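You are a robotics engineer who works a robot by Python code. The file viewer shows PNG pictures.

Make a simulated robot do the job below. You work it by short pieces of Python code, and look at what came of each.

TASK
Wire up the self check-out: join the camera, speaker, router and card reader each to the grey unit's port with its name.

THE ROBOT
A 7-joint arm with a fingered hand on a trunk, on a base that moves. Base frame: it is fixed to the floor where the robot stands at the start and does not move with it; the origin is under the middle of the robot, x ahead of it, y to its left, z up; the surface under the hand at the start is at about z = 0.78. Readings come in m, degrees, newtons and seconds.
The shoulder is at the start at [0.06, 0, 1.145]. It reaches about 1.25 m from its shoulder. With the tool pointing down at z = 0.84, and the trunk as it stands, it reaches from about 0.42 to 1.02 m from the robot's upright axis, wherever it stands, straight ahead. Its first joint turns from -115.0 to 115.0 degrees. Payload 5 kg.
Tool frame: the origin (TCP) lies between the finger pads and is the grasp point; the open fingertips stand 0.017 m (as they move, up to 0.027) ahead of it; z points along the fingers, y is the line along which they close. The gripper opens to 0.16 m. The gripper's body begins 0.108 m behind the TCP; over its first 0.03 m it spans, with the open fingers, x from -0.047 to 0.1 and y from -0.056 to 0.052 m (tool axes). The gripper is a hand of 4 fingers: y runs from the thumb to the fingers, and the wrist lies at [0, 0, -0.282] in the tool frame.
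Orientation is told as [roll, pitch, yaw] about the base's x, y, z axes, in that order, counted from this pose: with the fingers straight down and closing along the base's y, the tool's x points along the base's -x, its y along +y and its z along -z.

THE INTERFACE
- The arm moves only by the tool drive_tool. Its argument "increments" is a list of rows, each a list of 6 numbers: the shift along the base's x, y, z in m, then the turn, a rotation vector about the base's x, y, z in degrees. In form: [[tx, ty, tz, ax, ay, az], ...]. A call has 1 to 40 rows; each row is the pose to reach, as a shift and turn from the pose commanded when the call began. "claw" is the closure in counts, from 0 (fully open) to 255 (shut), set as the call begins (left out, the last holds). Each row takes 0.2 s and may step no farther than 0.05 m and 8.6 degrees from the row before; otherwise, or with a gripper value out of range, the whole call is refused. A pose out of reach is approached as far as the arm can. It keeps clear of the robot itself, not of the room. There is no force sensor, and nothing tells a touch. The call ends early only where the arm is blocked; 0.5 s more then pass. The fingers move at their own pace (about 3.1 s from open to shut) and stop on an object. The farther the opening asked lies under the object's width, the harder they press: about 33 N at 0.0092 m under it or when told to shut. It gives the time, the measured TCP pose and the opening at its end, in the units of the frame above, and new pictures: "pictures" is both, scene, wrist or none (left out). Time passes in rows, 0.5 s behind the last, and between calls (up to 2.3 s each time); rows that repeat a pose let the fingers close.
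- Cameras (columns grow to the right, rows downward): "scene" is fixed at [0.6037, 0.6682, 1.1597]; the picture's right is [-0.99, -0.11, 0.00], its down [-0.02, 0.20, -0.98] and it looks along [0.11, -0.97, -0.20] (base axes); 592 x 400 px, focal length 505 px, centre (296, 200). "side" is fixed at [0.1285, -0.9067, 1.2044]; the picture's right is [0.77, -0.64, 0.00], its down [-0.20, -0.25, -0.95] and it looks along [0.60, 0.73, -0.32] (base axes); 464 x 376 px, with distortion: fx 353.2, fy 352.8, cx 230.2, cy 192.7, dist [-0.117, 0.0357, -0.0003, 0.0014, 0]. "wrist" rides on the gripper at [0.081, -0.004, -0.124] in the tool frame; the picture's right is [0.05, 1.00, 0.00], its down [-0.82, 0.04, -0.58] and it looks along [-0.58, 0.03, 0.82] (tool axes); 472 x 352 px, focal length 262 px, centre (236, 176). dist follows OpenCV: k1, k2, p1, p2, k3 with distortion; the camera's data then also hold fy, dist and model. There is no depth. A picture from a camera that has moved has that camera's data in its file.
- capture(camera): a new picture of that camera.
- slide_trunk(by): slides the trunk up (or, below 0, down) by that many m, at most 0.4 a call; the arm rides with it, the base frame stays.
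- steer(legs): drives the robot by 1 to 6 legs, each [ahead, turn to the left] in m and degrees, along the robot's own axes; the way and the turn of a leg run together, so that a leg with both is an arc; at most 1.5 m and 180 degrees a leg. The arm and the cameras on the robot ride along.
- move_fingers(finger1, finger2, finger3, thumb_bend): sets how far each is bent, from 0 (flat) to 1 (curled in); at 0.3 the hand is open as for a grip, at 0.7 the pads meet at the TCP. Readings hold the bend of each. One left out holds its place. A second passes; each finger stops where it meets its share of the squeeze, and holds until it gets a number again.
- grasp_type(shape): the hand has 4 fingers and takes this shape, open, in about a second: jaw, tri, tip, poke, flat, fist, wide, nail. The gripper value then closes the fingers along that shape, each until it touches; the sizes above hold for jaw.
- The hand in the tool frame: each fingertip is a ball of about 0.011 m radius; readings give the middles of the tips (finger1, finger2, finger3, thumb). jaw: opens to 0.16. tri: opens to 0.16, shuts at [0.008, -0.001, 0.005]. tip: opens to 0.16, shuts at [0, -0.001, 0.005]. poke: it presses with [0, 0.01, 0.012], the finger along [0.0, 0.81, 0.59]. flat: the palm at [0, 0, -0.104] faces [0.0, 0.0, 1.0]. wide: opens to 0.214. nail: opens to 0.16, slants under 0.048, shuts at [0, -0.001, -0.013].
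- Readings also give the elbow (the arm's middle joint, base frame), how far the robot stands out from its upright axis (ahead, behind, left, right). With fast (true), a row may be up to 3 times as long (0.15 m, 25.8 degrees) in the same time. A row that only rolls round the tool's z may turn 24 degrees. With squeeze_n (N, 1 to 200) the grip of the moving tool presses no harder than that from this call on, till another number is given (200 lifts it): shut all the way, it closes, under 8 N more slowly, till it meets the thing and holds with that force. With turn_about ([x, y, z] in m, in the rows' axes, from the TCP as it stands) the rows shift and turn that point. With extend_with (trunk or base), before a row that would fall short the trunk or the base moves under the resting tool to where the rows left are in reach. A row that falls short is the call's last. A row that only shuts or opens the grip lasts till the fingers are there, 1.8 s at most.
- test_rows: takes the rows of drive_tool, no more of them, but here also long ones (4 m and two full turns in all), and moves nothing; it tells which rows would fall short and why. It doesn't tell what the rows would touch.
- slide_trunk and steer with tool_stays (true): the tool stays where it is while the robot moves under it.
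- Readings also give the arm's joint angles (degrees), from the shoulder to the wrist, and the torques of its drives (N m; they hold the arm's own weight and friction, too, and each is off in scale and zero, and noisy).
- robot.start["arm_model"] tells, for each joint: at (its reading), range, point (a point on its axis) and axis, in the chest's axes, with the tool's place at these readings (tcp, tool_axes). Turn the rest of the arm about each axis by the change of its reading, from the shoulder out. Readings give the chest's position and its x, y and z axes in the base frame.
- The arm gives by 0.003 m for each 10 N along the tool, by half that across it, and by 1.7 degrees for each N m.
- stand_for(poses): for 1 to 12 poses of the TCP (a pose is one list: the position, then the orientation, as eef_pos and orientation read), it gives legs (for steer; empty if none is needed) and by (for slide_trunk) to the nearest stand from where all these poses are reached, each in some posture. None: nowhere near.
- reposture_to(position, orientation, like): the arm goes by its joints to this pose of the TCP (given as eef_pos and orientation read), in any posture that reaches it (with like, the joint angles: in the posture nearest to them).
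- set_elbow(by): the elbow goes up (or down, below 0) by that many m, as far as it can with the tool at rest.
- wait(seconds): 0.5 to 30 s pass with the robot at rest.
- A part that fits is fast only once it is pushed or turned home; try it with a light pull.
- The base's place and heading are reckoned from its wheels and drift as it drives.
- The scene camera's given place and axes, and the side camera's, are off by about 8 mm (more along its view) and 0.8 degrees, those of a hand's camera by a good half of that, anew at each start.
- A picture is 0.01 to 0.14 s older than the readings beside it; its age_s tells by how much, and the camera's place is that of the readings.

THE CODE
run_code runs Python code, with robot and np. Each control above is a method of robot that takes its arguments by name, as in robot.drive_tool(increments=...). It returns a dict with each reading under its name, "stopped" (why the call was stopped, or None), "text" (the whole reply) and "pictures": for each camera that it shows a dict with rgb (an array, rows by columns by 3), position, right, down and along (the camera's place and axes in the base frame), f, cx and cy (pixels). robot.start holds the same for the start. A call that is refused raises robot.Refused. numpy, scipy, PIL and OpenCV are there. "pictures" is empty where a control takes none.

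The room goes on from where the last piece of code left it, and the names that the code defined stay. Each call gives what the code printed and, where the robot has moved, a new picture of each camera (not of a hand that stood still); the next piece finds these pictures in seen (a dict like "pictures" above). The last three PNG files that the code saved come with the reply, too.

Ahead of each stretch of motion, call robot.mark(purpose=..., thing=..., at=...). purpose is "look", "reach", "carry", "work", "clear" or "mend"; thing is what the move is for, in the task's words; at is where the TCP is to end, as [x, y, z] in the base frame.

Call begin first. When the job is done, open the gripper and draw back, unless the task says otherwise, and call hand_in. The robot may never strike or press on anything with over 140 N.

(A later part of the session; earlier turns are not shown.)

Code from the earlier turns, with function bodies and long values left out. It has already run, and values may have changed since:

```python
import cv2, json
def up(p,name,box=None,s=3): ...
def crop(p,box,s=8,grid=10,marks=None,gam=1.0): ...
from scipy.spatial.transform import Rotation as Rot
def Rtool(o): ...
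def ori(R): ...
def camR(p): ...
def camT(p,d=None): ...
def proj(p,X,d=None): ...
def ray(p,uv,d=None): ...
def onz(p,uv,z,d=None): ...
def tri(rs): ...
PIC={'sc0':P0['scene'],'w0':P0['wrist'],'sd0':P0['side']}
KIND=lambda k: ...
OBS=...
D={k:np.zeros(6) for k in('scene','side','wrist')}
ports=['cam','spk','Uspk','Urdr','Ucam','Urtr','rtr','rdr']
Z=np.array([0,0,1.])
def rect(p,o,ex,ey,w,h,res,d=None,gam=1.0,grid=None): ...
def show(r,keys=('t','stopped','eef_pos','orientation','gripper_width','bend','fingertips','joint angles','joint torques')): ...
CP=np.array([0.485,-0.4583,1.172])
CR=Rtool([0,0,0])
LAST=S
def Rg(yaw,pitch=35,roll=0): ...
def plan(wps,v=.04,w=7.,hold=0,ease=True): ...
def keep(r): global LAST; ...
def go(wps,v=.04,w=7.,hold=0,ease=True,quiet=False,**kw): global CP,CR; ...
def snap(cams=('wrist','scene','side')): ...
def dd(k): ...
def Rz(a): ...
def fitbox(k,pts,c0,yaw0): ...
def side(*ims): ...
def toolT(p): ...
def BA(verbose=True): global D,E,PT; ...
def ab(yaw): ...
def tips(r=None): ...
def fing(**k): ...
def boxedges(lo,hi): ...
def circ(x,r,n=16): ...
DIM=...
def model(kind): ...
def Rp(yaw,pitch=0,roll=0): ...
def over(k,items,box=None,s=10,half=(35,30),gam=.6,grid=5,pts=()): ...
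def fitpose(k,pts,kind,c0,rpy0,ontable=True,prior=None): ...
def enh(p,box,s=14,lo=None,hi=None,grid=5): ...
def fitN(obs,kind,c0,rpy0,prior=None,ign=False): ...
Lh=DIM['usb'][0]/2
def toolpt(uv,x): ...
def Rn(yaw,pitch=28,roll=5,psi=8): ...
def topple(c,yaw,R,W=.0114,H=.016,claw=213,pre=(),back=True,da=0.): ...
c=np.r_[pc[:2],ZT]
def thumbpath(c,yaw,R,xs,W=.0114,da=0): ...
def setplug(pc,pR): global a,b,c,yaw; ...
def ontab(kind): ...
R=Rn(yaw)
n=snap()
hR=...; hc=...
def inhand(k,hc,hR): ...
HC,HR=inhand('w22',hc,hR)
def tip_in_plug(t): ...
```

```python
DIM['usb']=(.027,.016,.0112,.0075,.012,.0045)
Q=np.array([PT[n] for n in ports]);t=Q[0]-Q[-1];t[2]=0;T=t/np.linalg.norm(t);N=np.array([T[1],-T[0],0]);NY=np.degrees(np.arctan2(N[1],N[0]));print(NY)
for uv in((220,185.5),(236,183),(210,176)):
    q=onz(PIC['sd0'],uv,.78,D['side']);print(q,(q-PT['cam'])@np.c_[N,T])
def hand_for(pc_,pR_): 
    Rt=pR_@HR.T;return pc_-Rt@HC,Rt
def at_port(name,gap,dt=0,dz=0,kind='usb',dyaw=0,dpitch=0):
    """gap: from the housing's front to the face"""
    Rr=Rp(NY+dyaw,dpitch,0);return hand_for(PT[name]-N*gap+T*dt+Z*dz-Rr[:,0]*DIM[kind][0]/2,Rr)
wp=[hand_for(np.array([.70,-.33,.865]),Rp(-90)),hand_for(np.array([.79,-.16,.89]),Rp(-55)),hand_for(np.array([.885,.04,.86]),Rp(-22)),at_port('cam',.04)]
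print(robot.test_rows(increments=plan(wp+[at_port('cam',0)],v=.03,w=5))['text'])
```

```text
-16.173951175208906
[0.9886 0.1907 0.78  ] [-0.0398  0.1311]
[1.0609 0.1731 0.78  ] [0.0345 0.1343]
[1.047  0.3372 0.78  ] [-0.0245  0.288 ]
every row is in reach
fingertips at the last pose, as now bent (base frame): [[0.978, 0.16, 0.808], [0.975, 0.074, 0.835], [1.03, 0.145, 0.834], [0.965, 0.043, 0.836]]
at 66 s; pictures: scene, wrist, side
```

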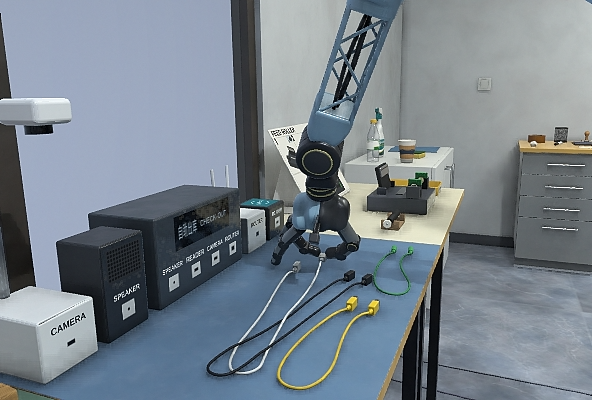

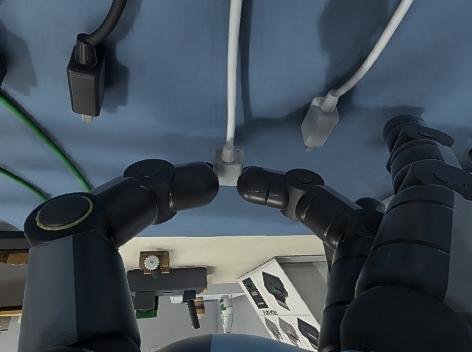

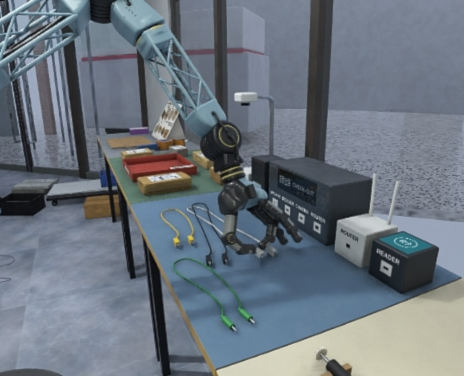

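```python
print('head',tri([ray(PIC['sc0'],(38,130),D['scene']),ray(PIC['sd0'],(243,104),D['side'])]))
wp=wp[:2]+[hand_for(np.array([.885,.045,.865]),Rp(-23)),at_port('cam',.05,dz=.012)]
robot.mark(purpose='carry',thing='white cable plug to the camera',at=list(at_port('cam',0)[0]))
r=go(wp,v=.028,w=5);n=snap()
up(PIC['w%d'%n],'a.png',(150,110,320,250),7)
```

```text
head [0.9985 0.0581 1.115 ]
{'t': 71.0, 'stopped': None, 'eef_pos': [0.9284, 0.0725, 0.8344], 'orientation': [0.6, -26.1, -16.1], 'gripper_width': 0.0079, 'bend': [0.26, 0.73, 0.26, 0.58], 'fingertips': [[0.0297, 0.0958, 0.0047], [0.0007, 0.0138, -0.0122], [-0.0293, 0.0952, 0.0042], [-0.0007, -0.0185, -0.0131]], 'joint angles': [-7.9, 53.0, 0.1, 86.7, -32.2, 18.7, -37.4], 'joint torques': [-0.13, -49.47, -6.04, -13.59, -0.26, -1.15, -0.37]}
rows 22 err mm [ 0.4 -1.1 -1.1] deg [-0.02 -0.14  0.02]
snap 23
at 71 s; pictures: scene, wrist, side, a.png
```

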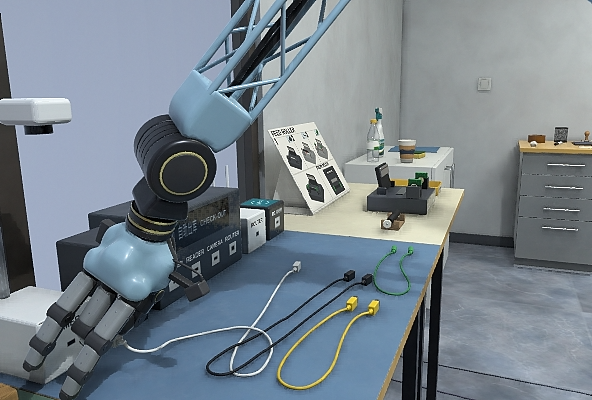

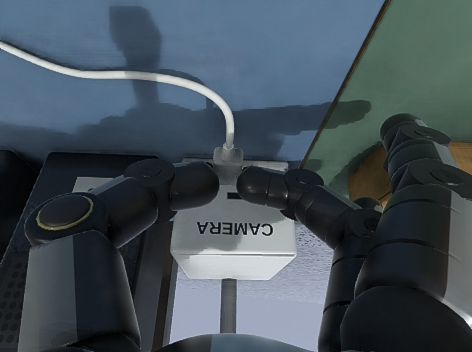

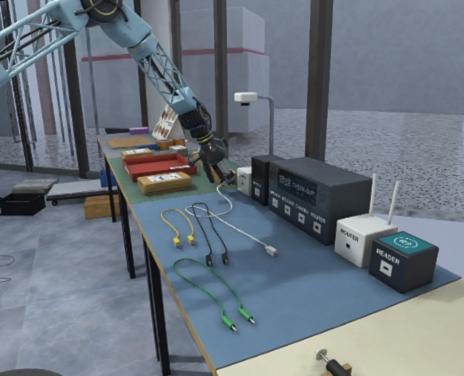

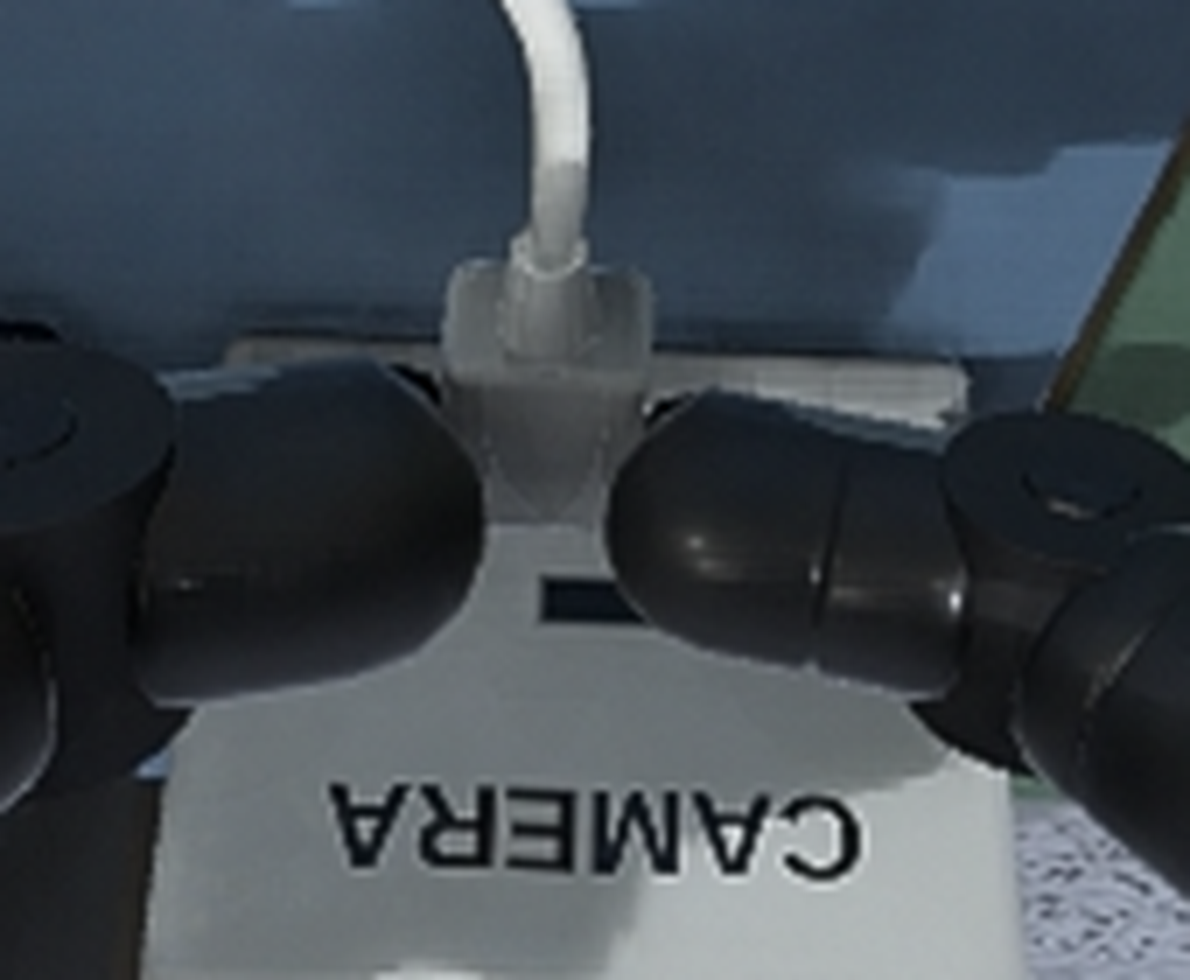

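```python
print(proj(PIC['w23'],PT['cam'],D['wrist']),np.linalg.norm(proj(PIC['w23'],PT['cam']+T*.0067,D['wrist'])-proj(PIC['w23'],PT['cam'],D['wrist'])))
side(enh(PIC['w23'],(205,140,255,205),12,25,125),enh(PIC['w23'],(160,150,305,290),5,25,200)).save('a.png')
```

```text
[226.9187 195.5308] 7.996629321581214
at 71 s; pictures: a.png
```

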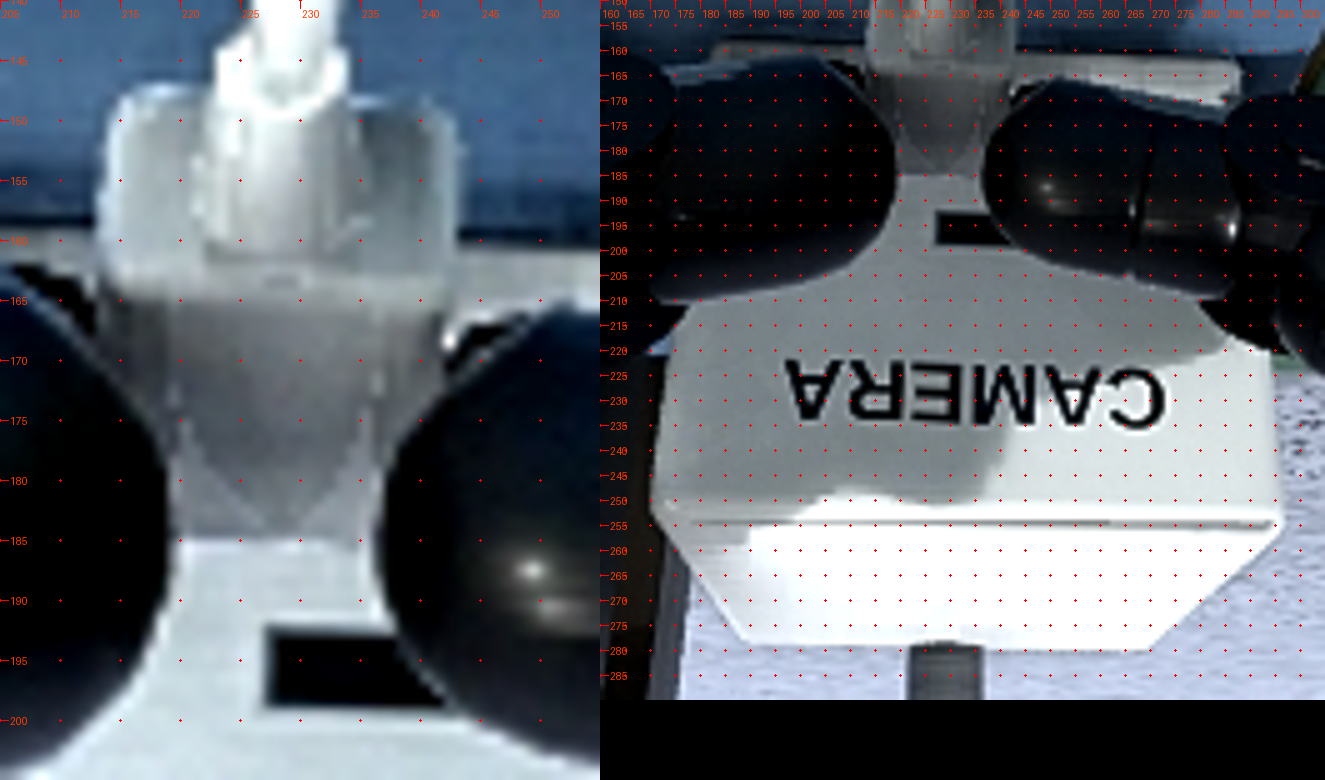

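```python
OBS['w23']=dict(cam=(235.1,195.8))
BA(ports)
Q=np.array([PT[n] for n in ports]);t=Q[0]-Q[-1];t[2]=0;T=t/np.linalg.norm(t);N=np.array([T[1],-T[0],0]);NY=np.degrees(np.arctan2(N[1],N[0]));print(NY,(Q-Q.mean(0))@T)
k='w23';c_,v=ray(PIC[k],(233,253.5),dd(k));zt=(c_+v*((PT['cam']-c_)@N+.002)/(v@N))[2];print('top',zt)
for uv in((170,252.5),(296.3,254.5),(188.5,279),(270,280)):print((onz(PIC[k],uv,zt,dd(k))-PT['cam'])@np.c_[N,T])
print(LAST['robot x, y, heading'],LAST['chest position'],LAST['chest axes'])
```

```text
scene [-0.002   0.0023 -0.0068] [-0.3835  0.3869  0.9643]
side [ 0.0015 -0.0021 -0.0066] [0.4355 0.1318 0.9016]
wrist [ 0.0042 -0.0024 -0.0095] [ 0.5632  0.1523 -0.0148]
tips [[-0.4, 1.1], [0.3, 0.8], [6.0, -2.5], [5.0, -3.9]]
w0 [-0.1  0.1 -0.1] | w1 [ 0.1  0.3 -0. ] | w2 [ 0.2 -0.5 -0.2] | w3 [-0.4 -0.  -0.2] | w23 [-0.4 -0.1  0. ]
Ucam [ 0.8832 -0.3173  0.8194] sc0:0.2,-0.0 w0:0.1,0.0 sd0:0.0,0.1 w1:0.1,0.1
Urdr [ 0.9037 -0.2462  0.8195] sc0:0.1,0.0 w0:0.0,0.2 sd0:-0.0,0.1
Urtr [ 0.8626 -0.3884  0.8195] sc0:0.0,-0.1 w0:-0.1,-0.1 sd0:-0.0,0.1 w2:0.1,-0.0
Uspk [ 0.924  -0.1752  0.8195] sc0:0.0,0.0 w0:0.0,-0.0 sd0:0.1,-0.1
cam [0.9917 0.0599 0.8195] sc0:-0.1,0.1 sd0:-0.0,-0.1 w23:-0.1,-0.0
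rdr [ 0.7952 -0.6229  0.8196] sc0:-0.0,-0.0 w0:-0.1,-0.1 sd0:0.0,-0.1 w1:-0.0,-0.1 w2:-0.1,-0.1 w3:0.1,0.0
rtr [ 0.8285 -0.5072  0.8195] sc0:-0.0,0.1 w0:-0.1,0.1 sd0:-0.0,0.0 w1:-0.0,0.0
spk [ 0.9584 -0.0558  0.8195] sc0:0.0,-0.0 sd0:-0.1,-0.1
-16.054606308146635 [ 0.3554  0.235   0.1108  0.0369 -0.037  -0.1112 -0.2347 -0.3551]
top 0.867193610601268
[ 0.004  -0.0489]
[-0.      0.0477]
[ 0.1477 -0.0502]
[0.141  0.0508]
[-0.0018, -0.0005, -0.1] [0.0005, 0.0005, 1.1441] [[1.0, 0.0, -0.0001], [0.0, 1.0, 0.0], [0.0001, 0.0, 1.0]]
at 71 s; pictures: none, as the robot has not moved
```

```python
Wd=DIM['usb']
def usbpts(bl,br,tl,tr,front,tail,base=None,e=.0004):
    """rear face corners in the picture (bottom = table side; l/r as seen), y of the top front edge, middle of the tail end"""
    L,W,H=DIM[KD][:3]
    d={('p',-L/2+e,-W/2,-H/2+e):bl,('p',-L/2+e,W/2,-H/2+e):br,('p',-L/2,-W/2,H/2):tl,('p',-L/2,W/2,H/2):tr,('p',L/2-e,0,H/2-e):(None,front),('p',-L/2-.009,0,0):tail}
    if base:d[('p',-L/2,0,0)]=base
    return {k:v for k,v in d.items() if v is not None}
KD='usb'
o=usbpts((214,148.5),(243.3,149.3),(212.9,164),(242.9,164.8),186.1,(228.8,145.8),(228.1,156.6))
hc,hR=fitN({'w22':o,'sc22':{(-1,0,0):(321.8,259.3),(1,0,1):(None,252.7)},'sd22':{(1,0,0):(262,255.3)}},'usb',hc,[-100,0,3])
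HC,HR=inhand('w22',hc,hR);print(HC,ori(HR.T))
def handprior(k,sp=.001,sr=2.):
    def f(c_,R_):
        h,Hr=inhand(k,c_,R_);return np.r_[(h-HC)/sp,Rot.from_matrix(Hr@HR.T).as_rotvec(degrees=True)/sr]
    return f
def held(k):
    Rt,pt=toolT(PIC[k]);return pt+Rt@HC,Rt@HR
def rpy(R): return Rot.from_matrix(R).as_euler('xyz',degrees=True)[::-1]
o=usbpts((214,147.3),(243.3,148.3),(212.9,163),(243,163.8),185.1,(228.3,145),(228,155.8))
hc,hR=held('w23');hc,hR=fitN({'w23':o},'usb',hc,rpy(hR),prior=handprior('w23'))
HC,HR=inhand('w23',hc,hR);print(HC,ori(HR.T))
def rel(name,hc,hR,kind='usb'):
    tip=hc+hR[:,0]*(DIM[kind][0]/2+DIM[kind][3]);print('tip to port N,T,Z mm',np.round((tip-PT[name])@np.c_[N,T,Z]*1e3,1),'yaw,pitch,roll',np.round(rpy(Rz(-NY)@hR),1))
rel('cam',hc,hR)
r=go([at_port('cam',.022,dz=.001),at_port('cam',.012)],v=[.01,.005]);n=snap();rel('cam',*held('w%d'%n))
def look(n,name,kind='usb'):
    q=held('w%d'%n);pts=[PT[name]]
    return side(over('w%d'%n,[(kind,)+q],box=(200,135,260,205),s=10,pts=pts),over('sc%d'%n,[(kind,)+q],s=10,half=(22,25),pts=pts),over('sd%d'%n,[(kind,)+q],s=14,half=(16,18),pts=pts))
look(n,'cam').save('a.png')
```

```text
[  0.6599  -0.3704   0.8077 -97.6552  -2.4913   4.1991] sd [0.4 0.9 0.5 1.3 0.8 1. ] [ 1.  -0.4 -1.8  0.1  1.2 -0.2 -0.7  0.2  0.  -0.2  1.3  0.4 -1.3 -0.1  0.3 -0.1  0.  -1.6]
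[ 0.0019 -0.002   0.0023] [  0.7401 -25.4577  -0.3499]
[  0.926    0.0713   0.8316 -15.0235  -0.5465   0.135 ] sd [0.7 0.4 0.5 1.1 0.7 0.9] [ 0.9  0.2 -1.5 -0.   0.9  0.1 -0.9  0.3  0.4  0.2  0.8  0.5 -1.6  0.9 -0.4 -0.3 -0.4  0.1 -0.3]
[ 0.0028 -0.0023  0.0019] [  0.3659 -25.6886  -1.1105]
tip to port N,T,Z mm [-45.2  -6.8  12.3] yaw,pitch,roll [ 1.  -0.5  0.1]
{'t': 72.8, 'stopped': None, 'eef_pos': [0.9707, 0.0686, 0.821], 'orientation': [0.4, -25.7, -17.0], 'gripper_width': 0.0079, 'bend': [0.25, 0.73, 0.25, 0.58], 'fingertips': [[0.0301, 0.0972, 0.0031], [0.0007, 0.0138, -0.0122], [-0.0297, 0.0973, 0.0032], [-0.0007, -0.0185, -0.0131]], 'joint angles': [-5.7, 57.8, 2.7, 77.6, -31.1, 23.7, -40.1], 'joint torques': [0.47, -51.12, -5.26, -14.84, -0.21, -1.06, -0.44]}
rows 7 err mm [ 1.2 -0.  -1.5] deg [ 0.03 -0.02  0.18]
snap 24
tip to port N,T,Z mm [-4.3  0.1  0.2] yaw,pitch,roll [ 0.1 -0.  -0. ]
at 73 s; pictures: scene, wrist, side, a.png
```

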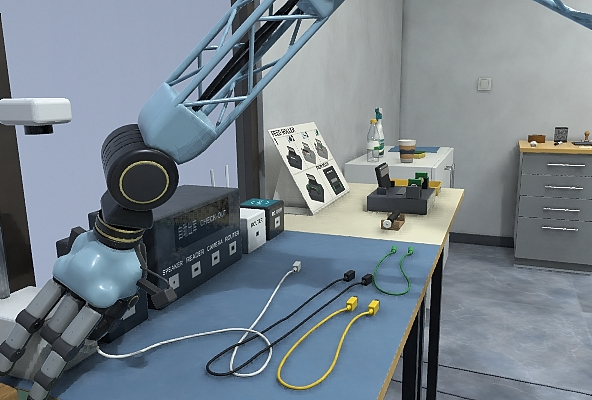

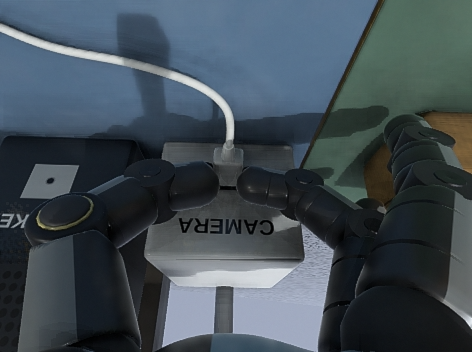

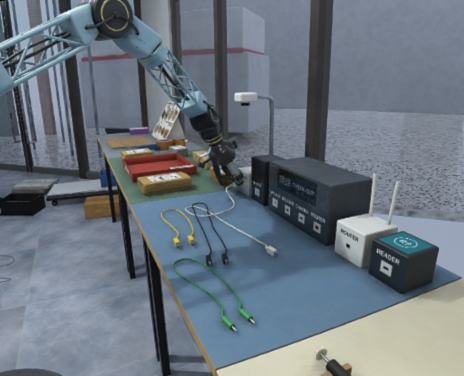

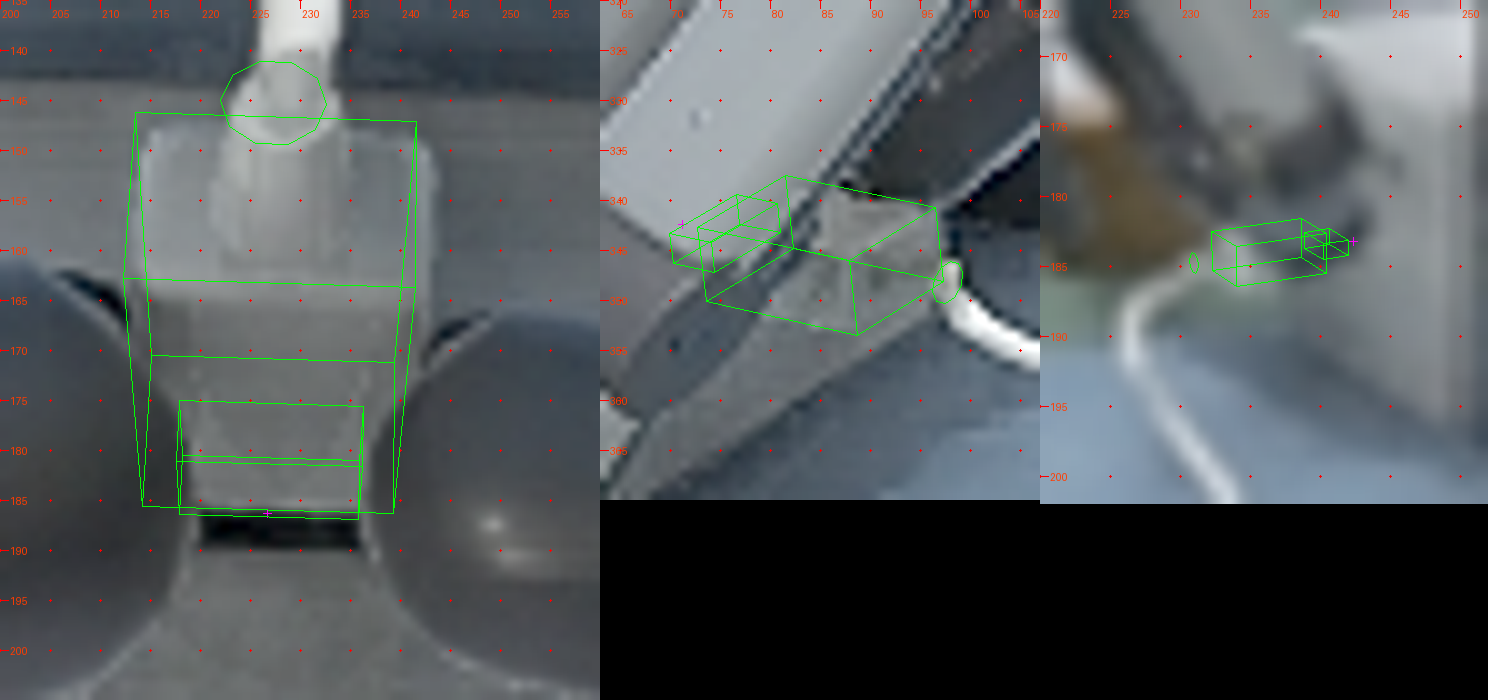

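```python
robot.mark(purpose='work',thing='press the white plug home in the camera',at=list(at_port('cam',0)[0]))
r=go([at_port('cam',0.0)],v=.002,hold=1);n=snap();rel('cam',*held('w%d'%n))
look(n,'cam').save('a.png')
```

```text
{'t': 74.8, 'stopped': None, 'eef_pos': [0.9814, 0.065, 0.8234], 'orientation': [0.5, -25.7, -17.0], 'gripper_width': 0.0078, 'bend': [0.27, 0.73, 0.27, 0.58], 'fingertips': [[0.0306, 0.0953, 0.0036], [0.0007, 0.0138, -0.0122], [-0.0296, 0.0944, 0.005], [-0.0007, -0.0185, -0.0131]], 'joint angles': [-5.0, 58.8, 3.5, 75.5, -30.8, 24.8, -41.0], 'joint torques': [1.16, -53.02, -5.34, -16.46, -0.45, -1.57, -0.49]}
rows 9 err mm [ 0.4 -0.3  0.9] deg [ 0.11 -0.05  0.22]
snap 25
tip to port N,T,Z mm [6.6 0.4 0.2] yaw,pitch,roll [0.  0.1 0. ]
at 75 s; pictures: scene, wrist, side, a.png
```

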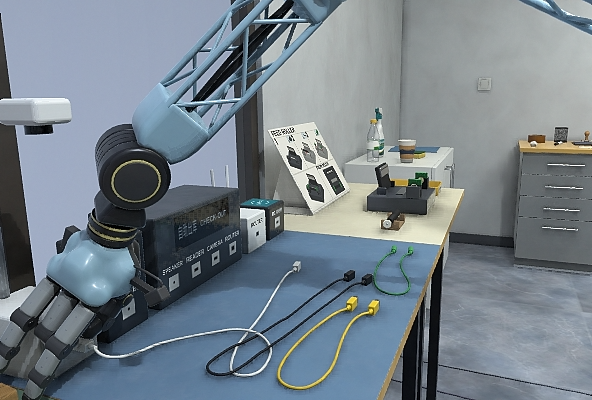

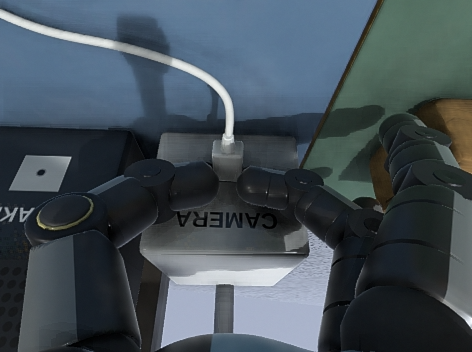

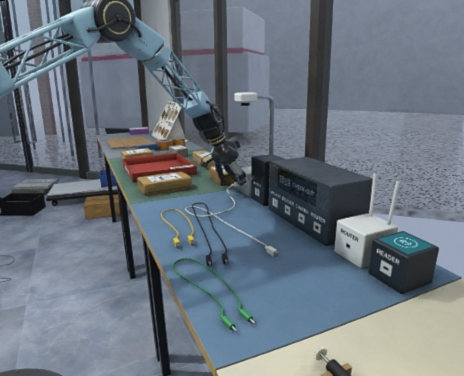

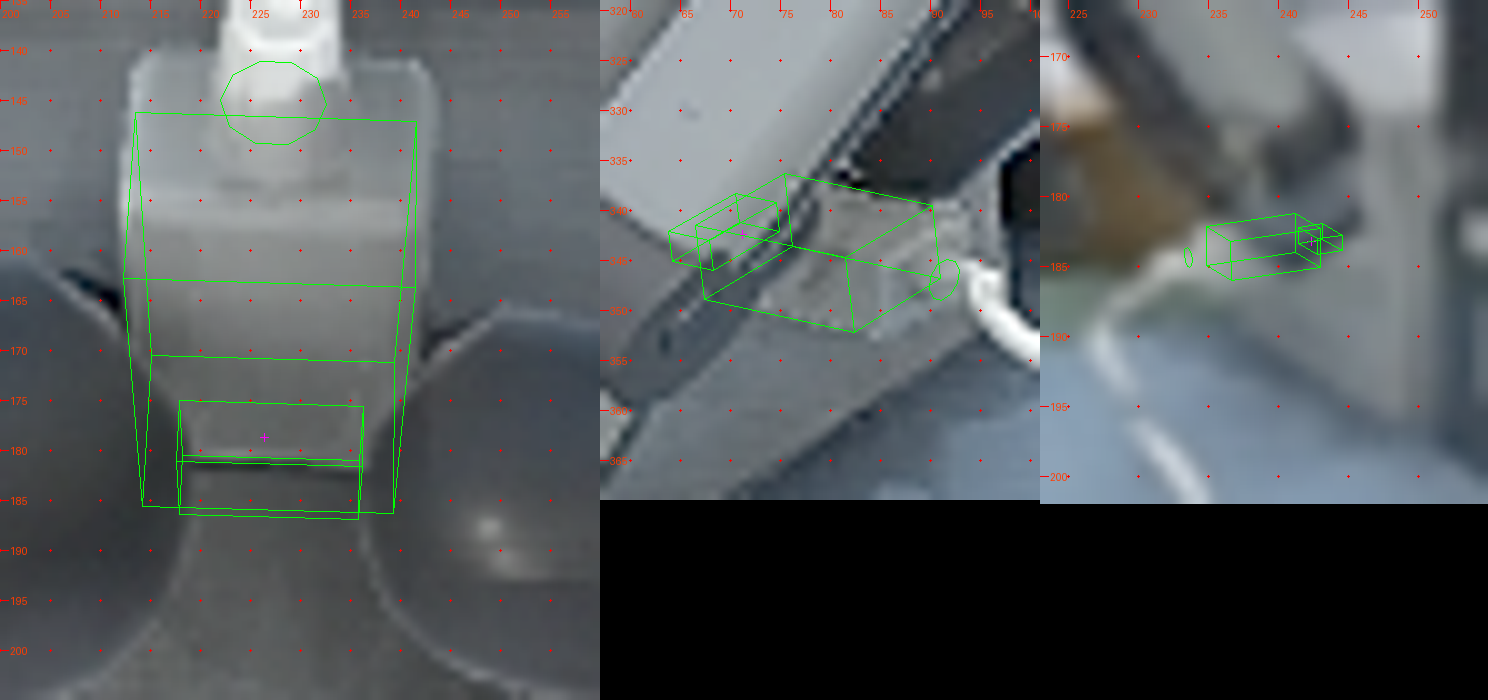

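```python
side(enh(PIC['w25'],(203,128,253,192),12,25,125),enh(PIC['sc25'],(66,326,106,362),12),enh(PIC['sc24'],(66,326,106,362),12)).save('a.png')
```

```text
at 75 s; pictures: a.png
```

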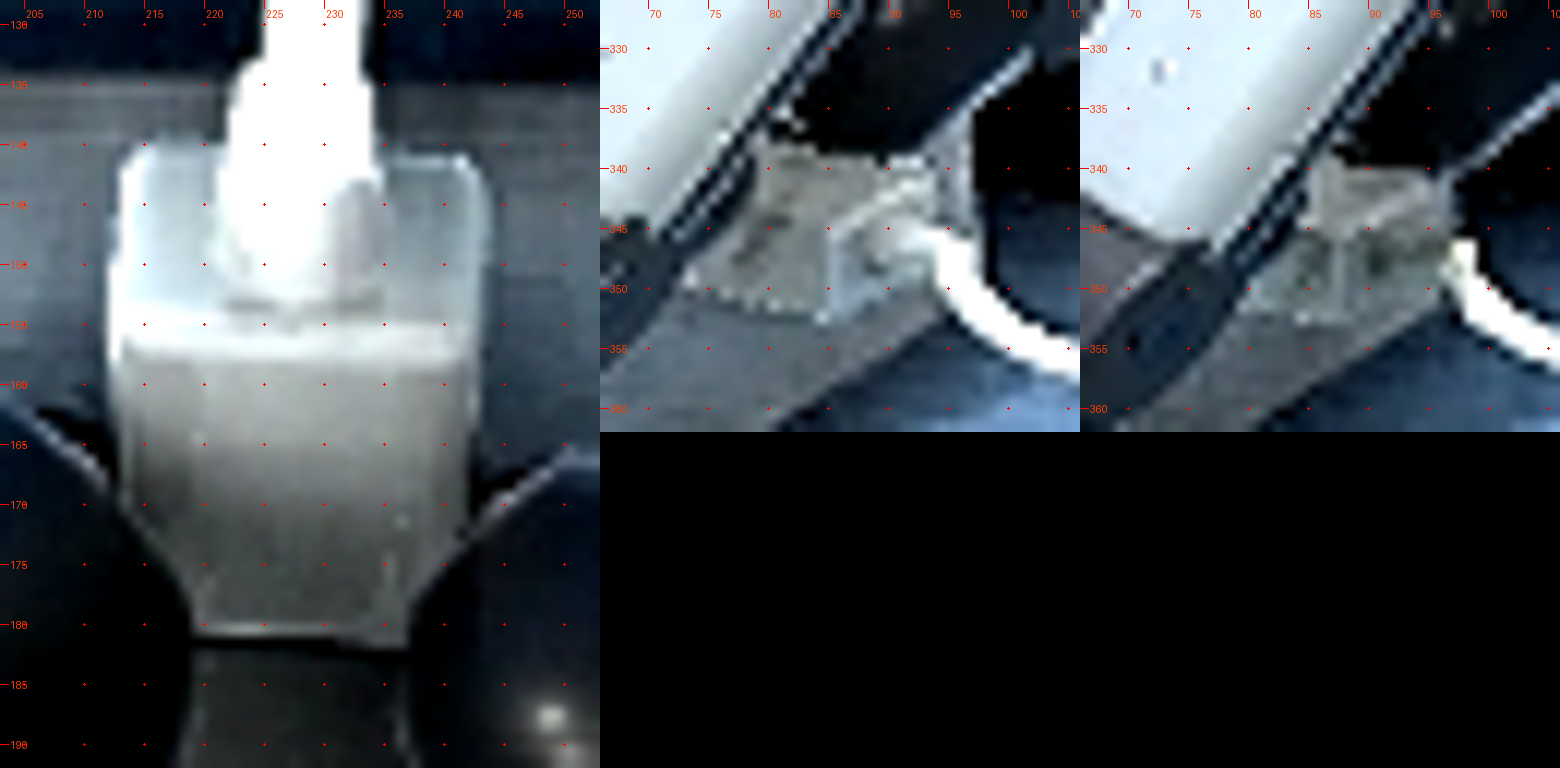

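```python
o=usbpts((212.8,139.8),(243.8,140.9),(211.8,155.3),(243.2,156.2),181.3,(227.7,137.3),(227.7,147.5))
hc,hR=held('w25');hc,hR=fitN({'w25':o,'sc25':{(-1,1,-1):(85.3,353),(-1,1,1):(85.2,344.8),(-1,-1,1):(94,340.2)}},'usb',hc,rpy(hR));rel('cam',hc,hR);print(inhand('w25',hc,hR)[0],HC)
o=usbpts((214,147.6),(243.3,148.6),(212.9,163),(243,163.8),185.8,(228.3,145),(228,155.8))
h2=fitN({'w24':o,'sc24':{(-1,1,-1):(88,353),(-1,1,1):(87.6,345.2),(-1,-1,1):(96.3,340.6)}},'usb',hc,rpy(hR));rel('cam',*h2)
for k,uv in(('w24',(227.5,189.9)),('w25',(227.5,182.6))):
    c_,v=ray(PIC[k],uv,dd(k));print('slot top',(c_+v*((PT['cam']-c_)@N)/(v@N)-PT['cam'])@np.c_[N,T,Z])
side(over('w25',[('usb',hc,hR)],box=(200,128,260,192),s=10),over('sc25',[('usb',hc,hR)],s=14,half=(22,20),pts=[PT['cam']])).save('a.png')
```

```text
[  0.9713   0.0666   0.8203 -15.5484  -1.7566   0.7804] sd [0.5 0.4 0.3 1.3 0.8 1. ] [ 1.7  0.3 -1.7  0.4  0.7  0.6 -1.   1.1 -0.3  0.4 -1.1  0.4  0.3  1.7  0.2  0.7  1.6  0.3  0.5]
tip to port N,T,Z mm [-0.5  1.   1.4] yaw,pitch,roll [ 0.5 -1.8  0.8]
[ 0.0089 -0.002  -0.0017] [ 0.0028 -0.0023  0.0019]
[  0.9671   0.0677   0.8205 -15.7836  -0.7889   0.5572] sd [0.5 0.4 0.3 1.4 0.8 1. ] [ 1.1 -0.1 -1.2  0.1  0.6  0.2 -1.   0.8  0.5  0.1  0.8  0.5 -1.1  1.2  0.9  0.6  1.4  0.4  0.1]
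tip to port N,T,Z mm [-4.8  0.8  1.2] yaw,pitch,roll [ 0.3 -0.8  0.6]
slot top [-0.      0.0006  0.0027]
slot top [-0.      0.0007  0.0028]
at 75 s; pictures: a.png
```

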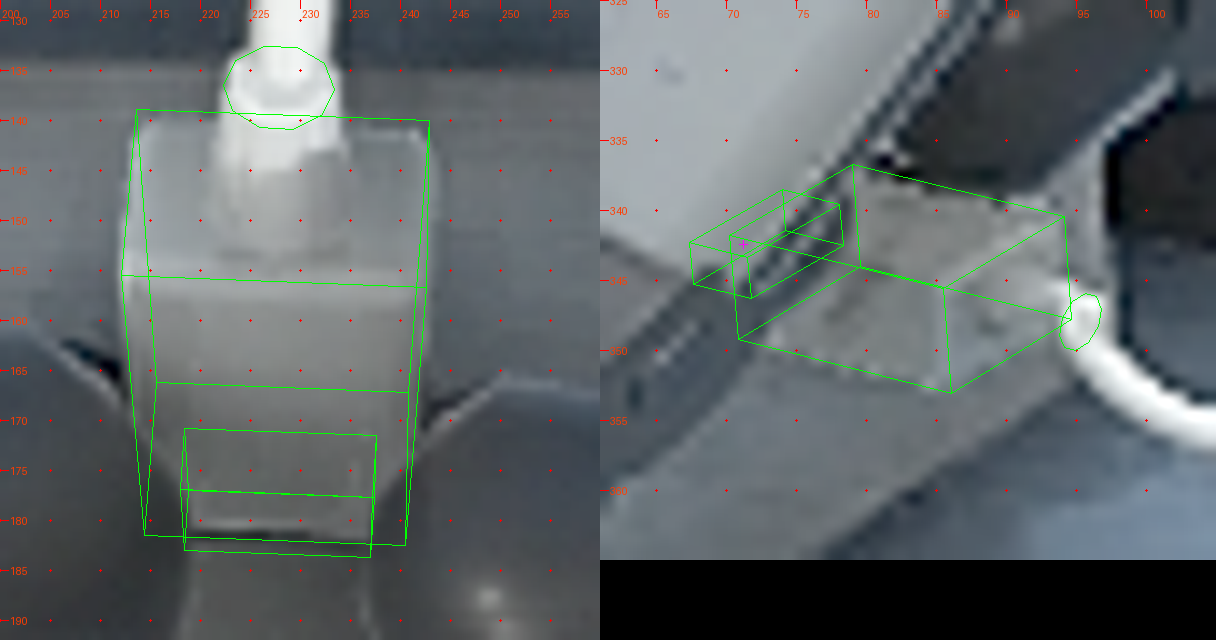

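```python
HC,HR=inhand('w25',hc,hR)
robot.mark(purpose='mend',thing='line the white plug up with the camera slot again',at=list(CP-N*.002-Z*.0013))
r=go([(CP-N*.002-Z*.0013-T*.0003,CR)],v=.002,hold=5,squeeze_n=25);n=snap();rel('cam',*held('w%d'%n))
look(n,'cam').save('a.png')
```

```text
{'t': 76.5, 'stopped': None, 'eef_pos': [0.9802, 0.0665, 0.8217], 'orientation': [0.3, -25.7, -17.0], 'gripper_width': 0.0059, 'bend': [0.27, 0.73, 0.27, 0.58], 'fingertips': [[0.03, 0.094, 0.004], [-0.0003, 0.0147, -0.0114], [-0.0301, 0.0939, 0.0052], [-0.0004, -0.0181, -0.0127]], 'joint angles': [-5.2, 58.8, 3.3, 75.7, -30.9, 24.6, -40.9], 'joint torques': [0.25, -50.57, -5.6, -13.1, -0.19, -0.4, -0.43]}
rows 7 err mm [1.2 0.9 0.5] deg [-0.06  0.01  0.14]
snap 26
tip to port N,T,Z mm [-0.6  1.2 -0.7] yaw,pitch,roll [ 0.6 -1.8  0.7]
at 77 s; pictures: scene, wrist, side, a.png
```

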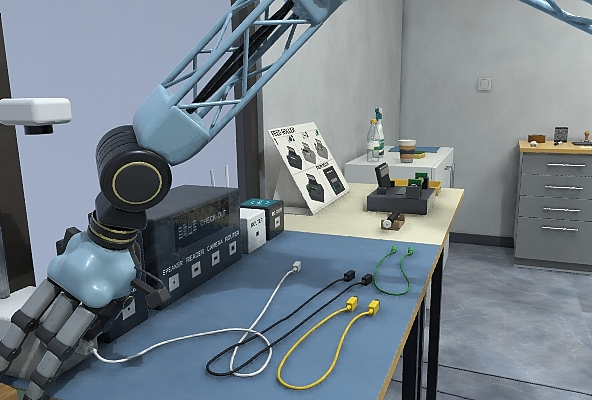

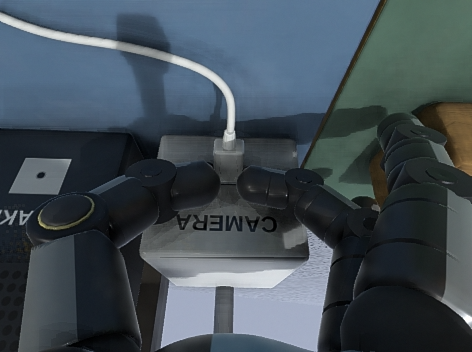

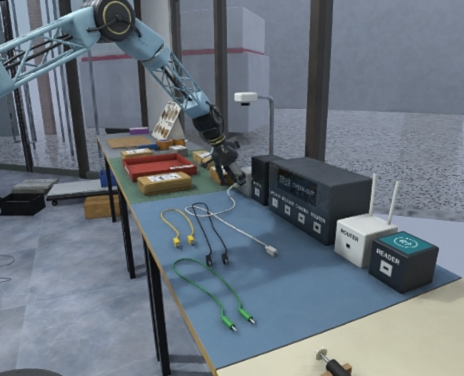

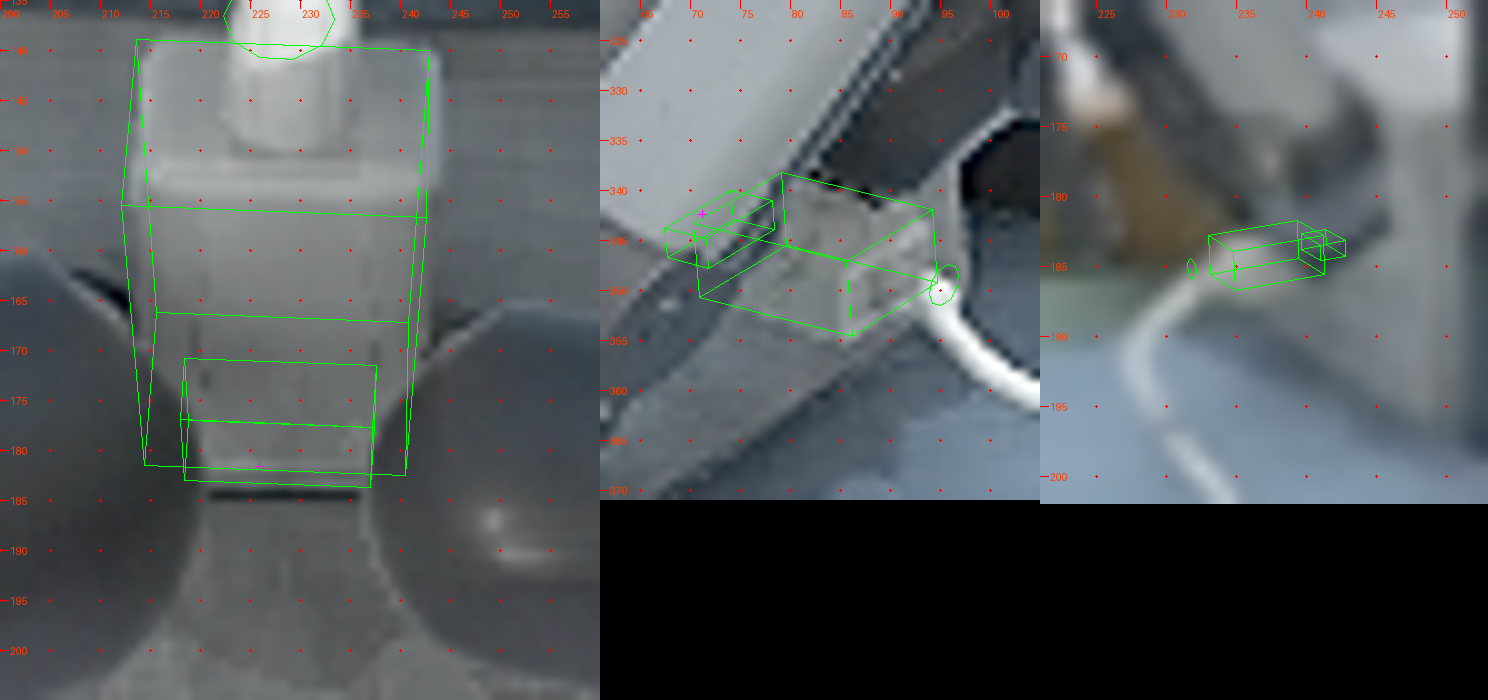

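```python
side(enh(PIC['w26'],(203,126,253,192),12,25,125),enh(PIC['sc26'],(66,326,106,362),12),enh(PIC['sd26'],(226,174,252,196),16)).save('a.png')
```

```text
at 77 s; pictures: a.png
```

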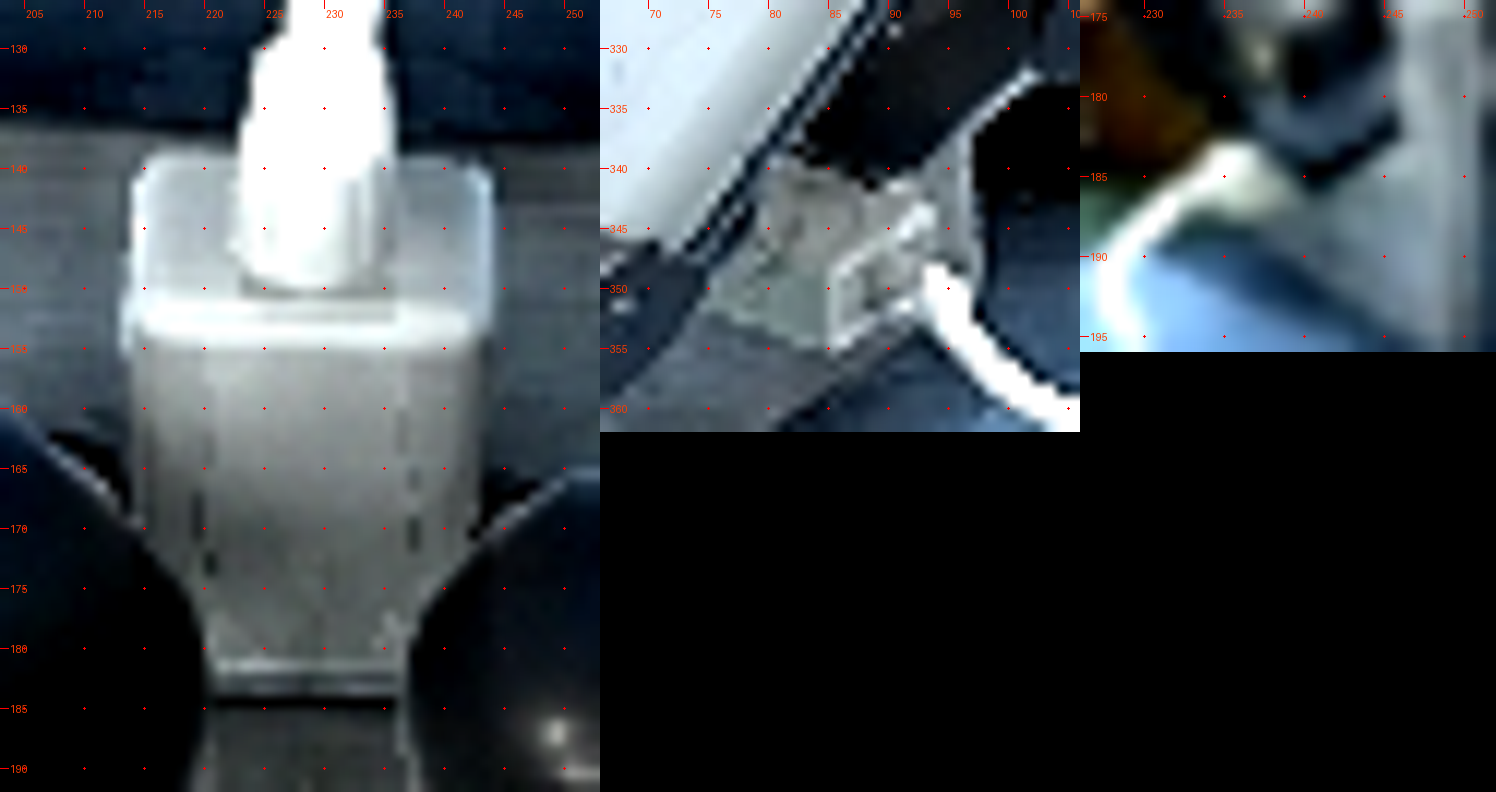

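```python
robot.mark(purpose='work',thing='press the white plug home in the camera',at=list(CP+N*.008))
r=go([(CP+Z*.0012+N*.002,CR),(CP+Z*.0012+N*.008,CR)],v=.002,hold=1);n=snap();rel('cam',*held('w%d'%n))
side(enh(PIC['w%d'%n],(203,120,253,192),10,25,125),enh(PIC['sc%d'%n],(60,326,106,362),12)).save('a.png')
```

```text
{'t': 78.0, 'stopped': None, 'eef_pos': [0.9817, 0.0662, 0.8217], 'orientation': [0.2, -25.4, -17.0], 'gripper_width': 0.0058, 'bend': [0.27, 0.73, 0.27, 0.59], 'fingertips': [[0.03, 0.094, 0.004], [-0.0003, 0.0147, -0.0114], [-0.03, 0.0948, 0.005], [-0.0004, -0.0181, -0.0127]], 'joint angles': [-4.8, 59.1, 3.8, 74.8, -30.7, 25.5, -41.5], 'joint torques': [6.23, -53.26, -8.88, -21.05, -1.34, -3.28, -0.37]}
rows 7 err mm [-5.   2.8 -0.7] deg [-0.06  0.32  0.09]
snap 27
tip to port N,T,Z mm [ 1.1  0.7 -0.2] yaw,pitch,roll [ 0.6 -1.5  0.6]
at 78 s; pictures: scene, wrist, side, a.png
```

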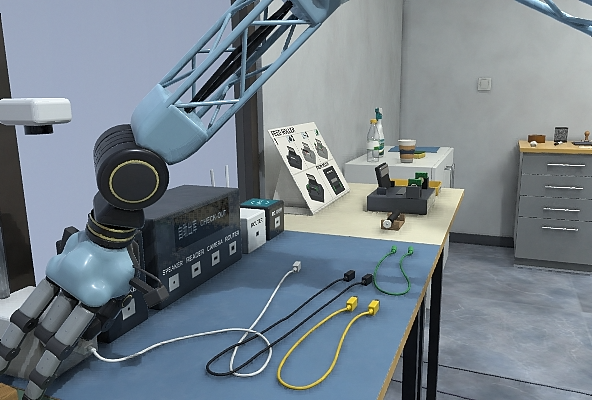

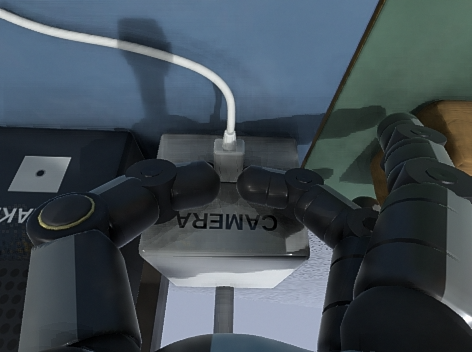

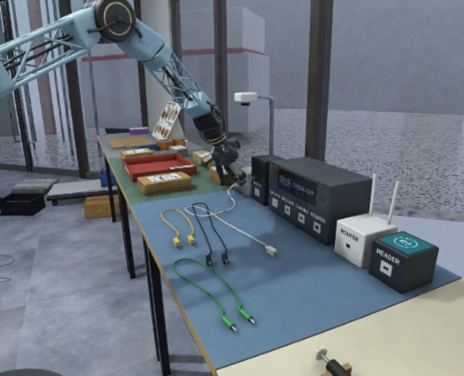

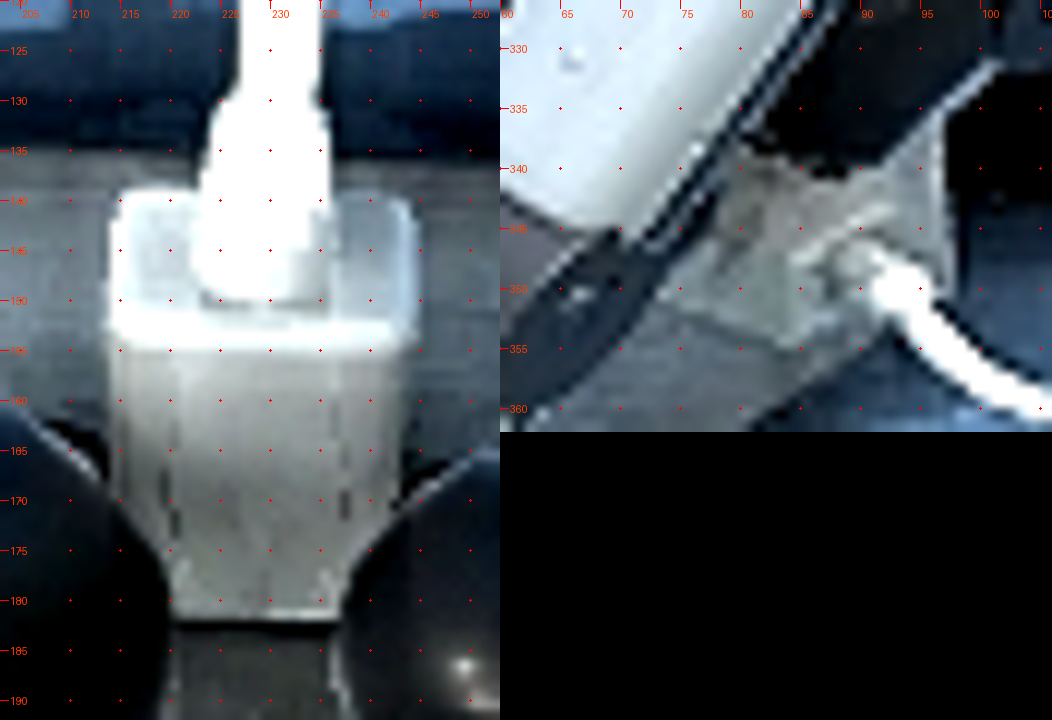

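```python
def moved(k0,k1,box):
    A,B=[PIC[k]['rgb'][box[1]:box[3],box[0]:box[2]].mean(2).astype(np.float32) for k in(k0,k1)]
    return np.round(cv2.phaseCorrelate(A,B,cv2.createHanningWindow(A.shape[::-1],cv2.CV_32F))[0],2)
print('camera head shift px',moved('sc0','sc27',(0,90,90,145)))
r=go([(CP+N*.005,CR)],v=.002,hold=1);n=snap();rel('cam',*held('w%d'%n));print(moved('sc0','sc%d'%n,(0,90,90,145)))
side(enh(PIC['w%d'%n],(203,120,253,192),10,25,125),enh(PIC['sc%d'%n],(60,326,106,362),12)).save('a.png')
```

```text
camera head shift px [ 0.   -0.05]
{'t': 79.1, 'stopped': None, 'eef_pos': [0.9859, 0.063, 0.823], 'orientation': [0.2, -25.5, -17.0], 'gripper_width': 0.0059, 'bend': [0.27, 0.73, 0.27, 0.59], 'fingertips': [[0.03, 0.094, 0.004], [-0.0003, 0.0147, -0.0114], [-0.03, 0.0948, 0.005], [-0.0004, -0.0181, -0.0127]], 'joint angles': [-4.5, 59.6, 4.0, 73.8, -30.6, 26.0, -41.9], 'joint torques': [4.2, -54.59, -7.82, -20.9, -1.17, -3.62, -0.5]}
rows 5 err mm [-5.6  1.   0.6] deg [-0.09  0.22  0.09]
snap 28
tip to port N,T,Z mm [6.  0.8 0.4] yaw,pitch,roll [ 0.4 -1.6  0.6]
[ 0.02 -0.04]
at 79 s; pictures: scene, wrist, side, a.png
```

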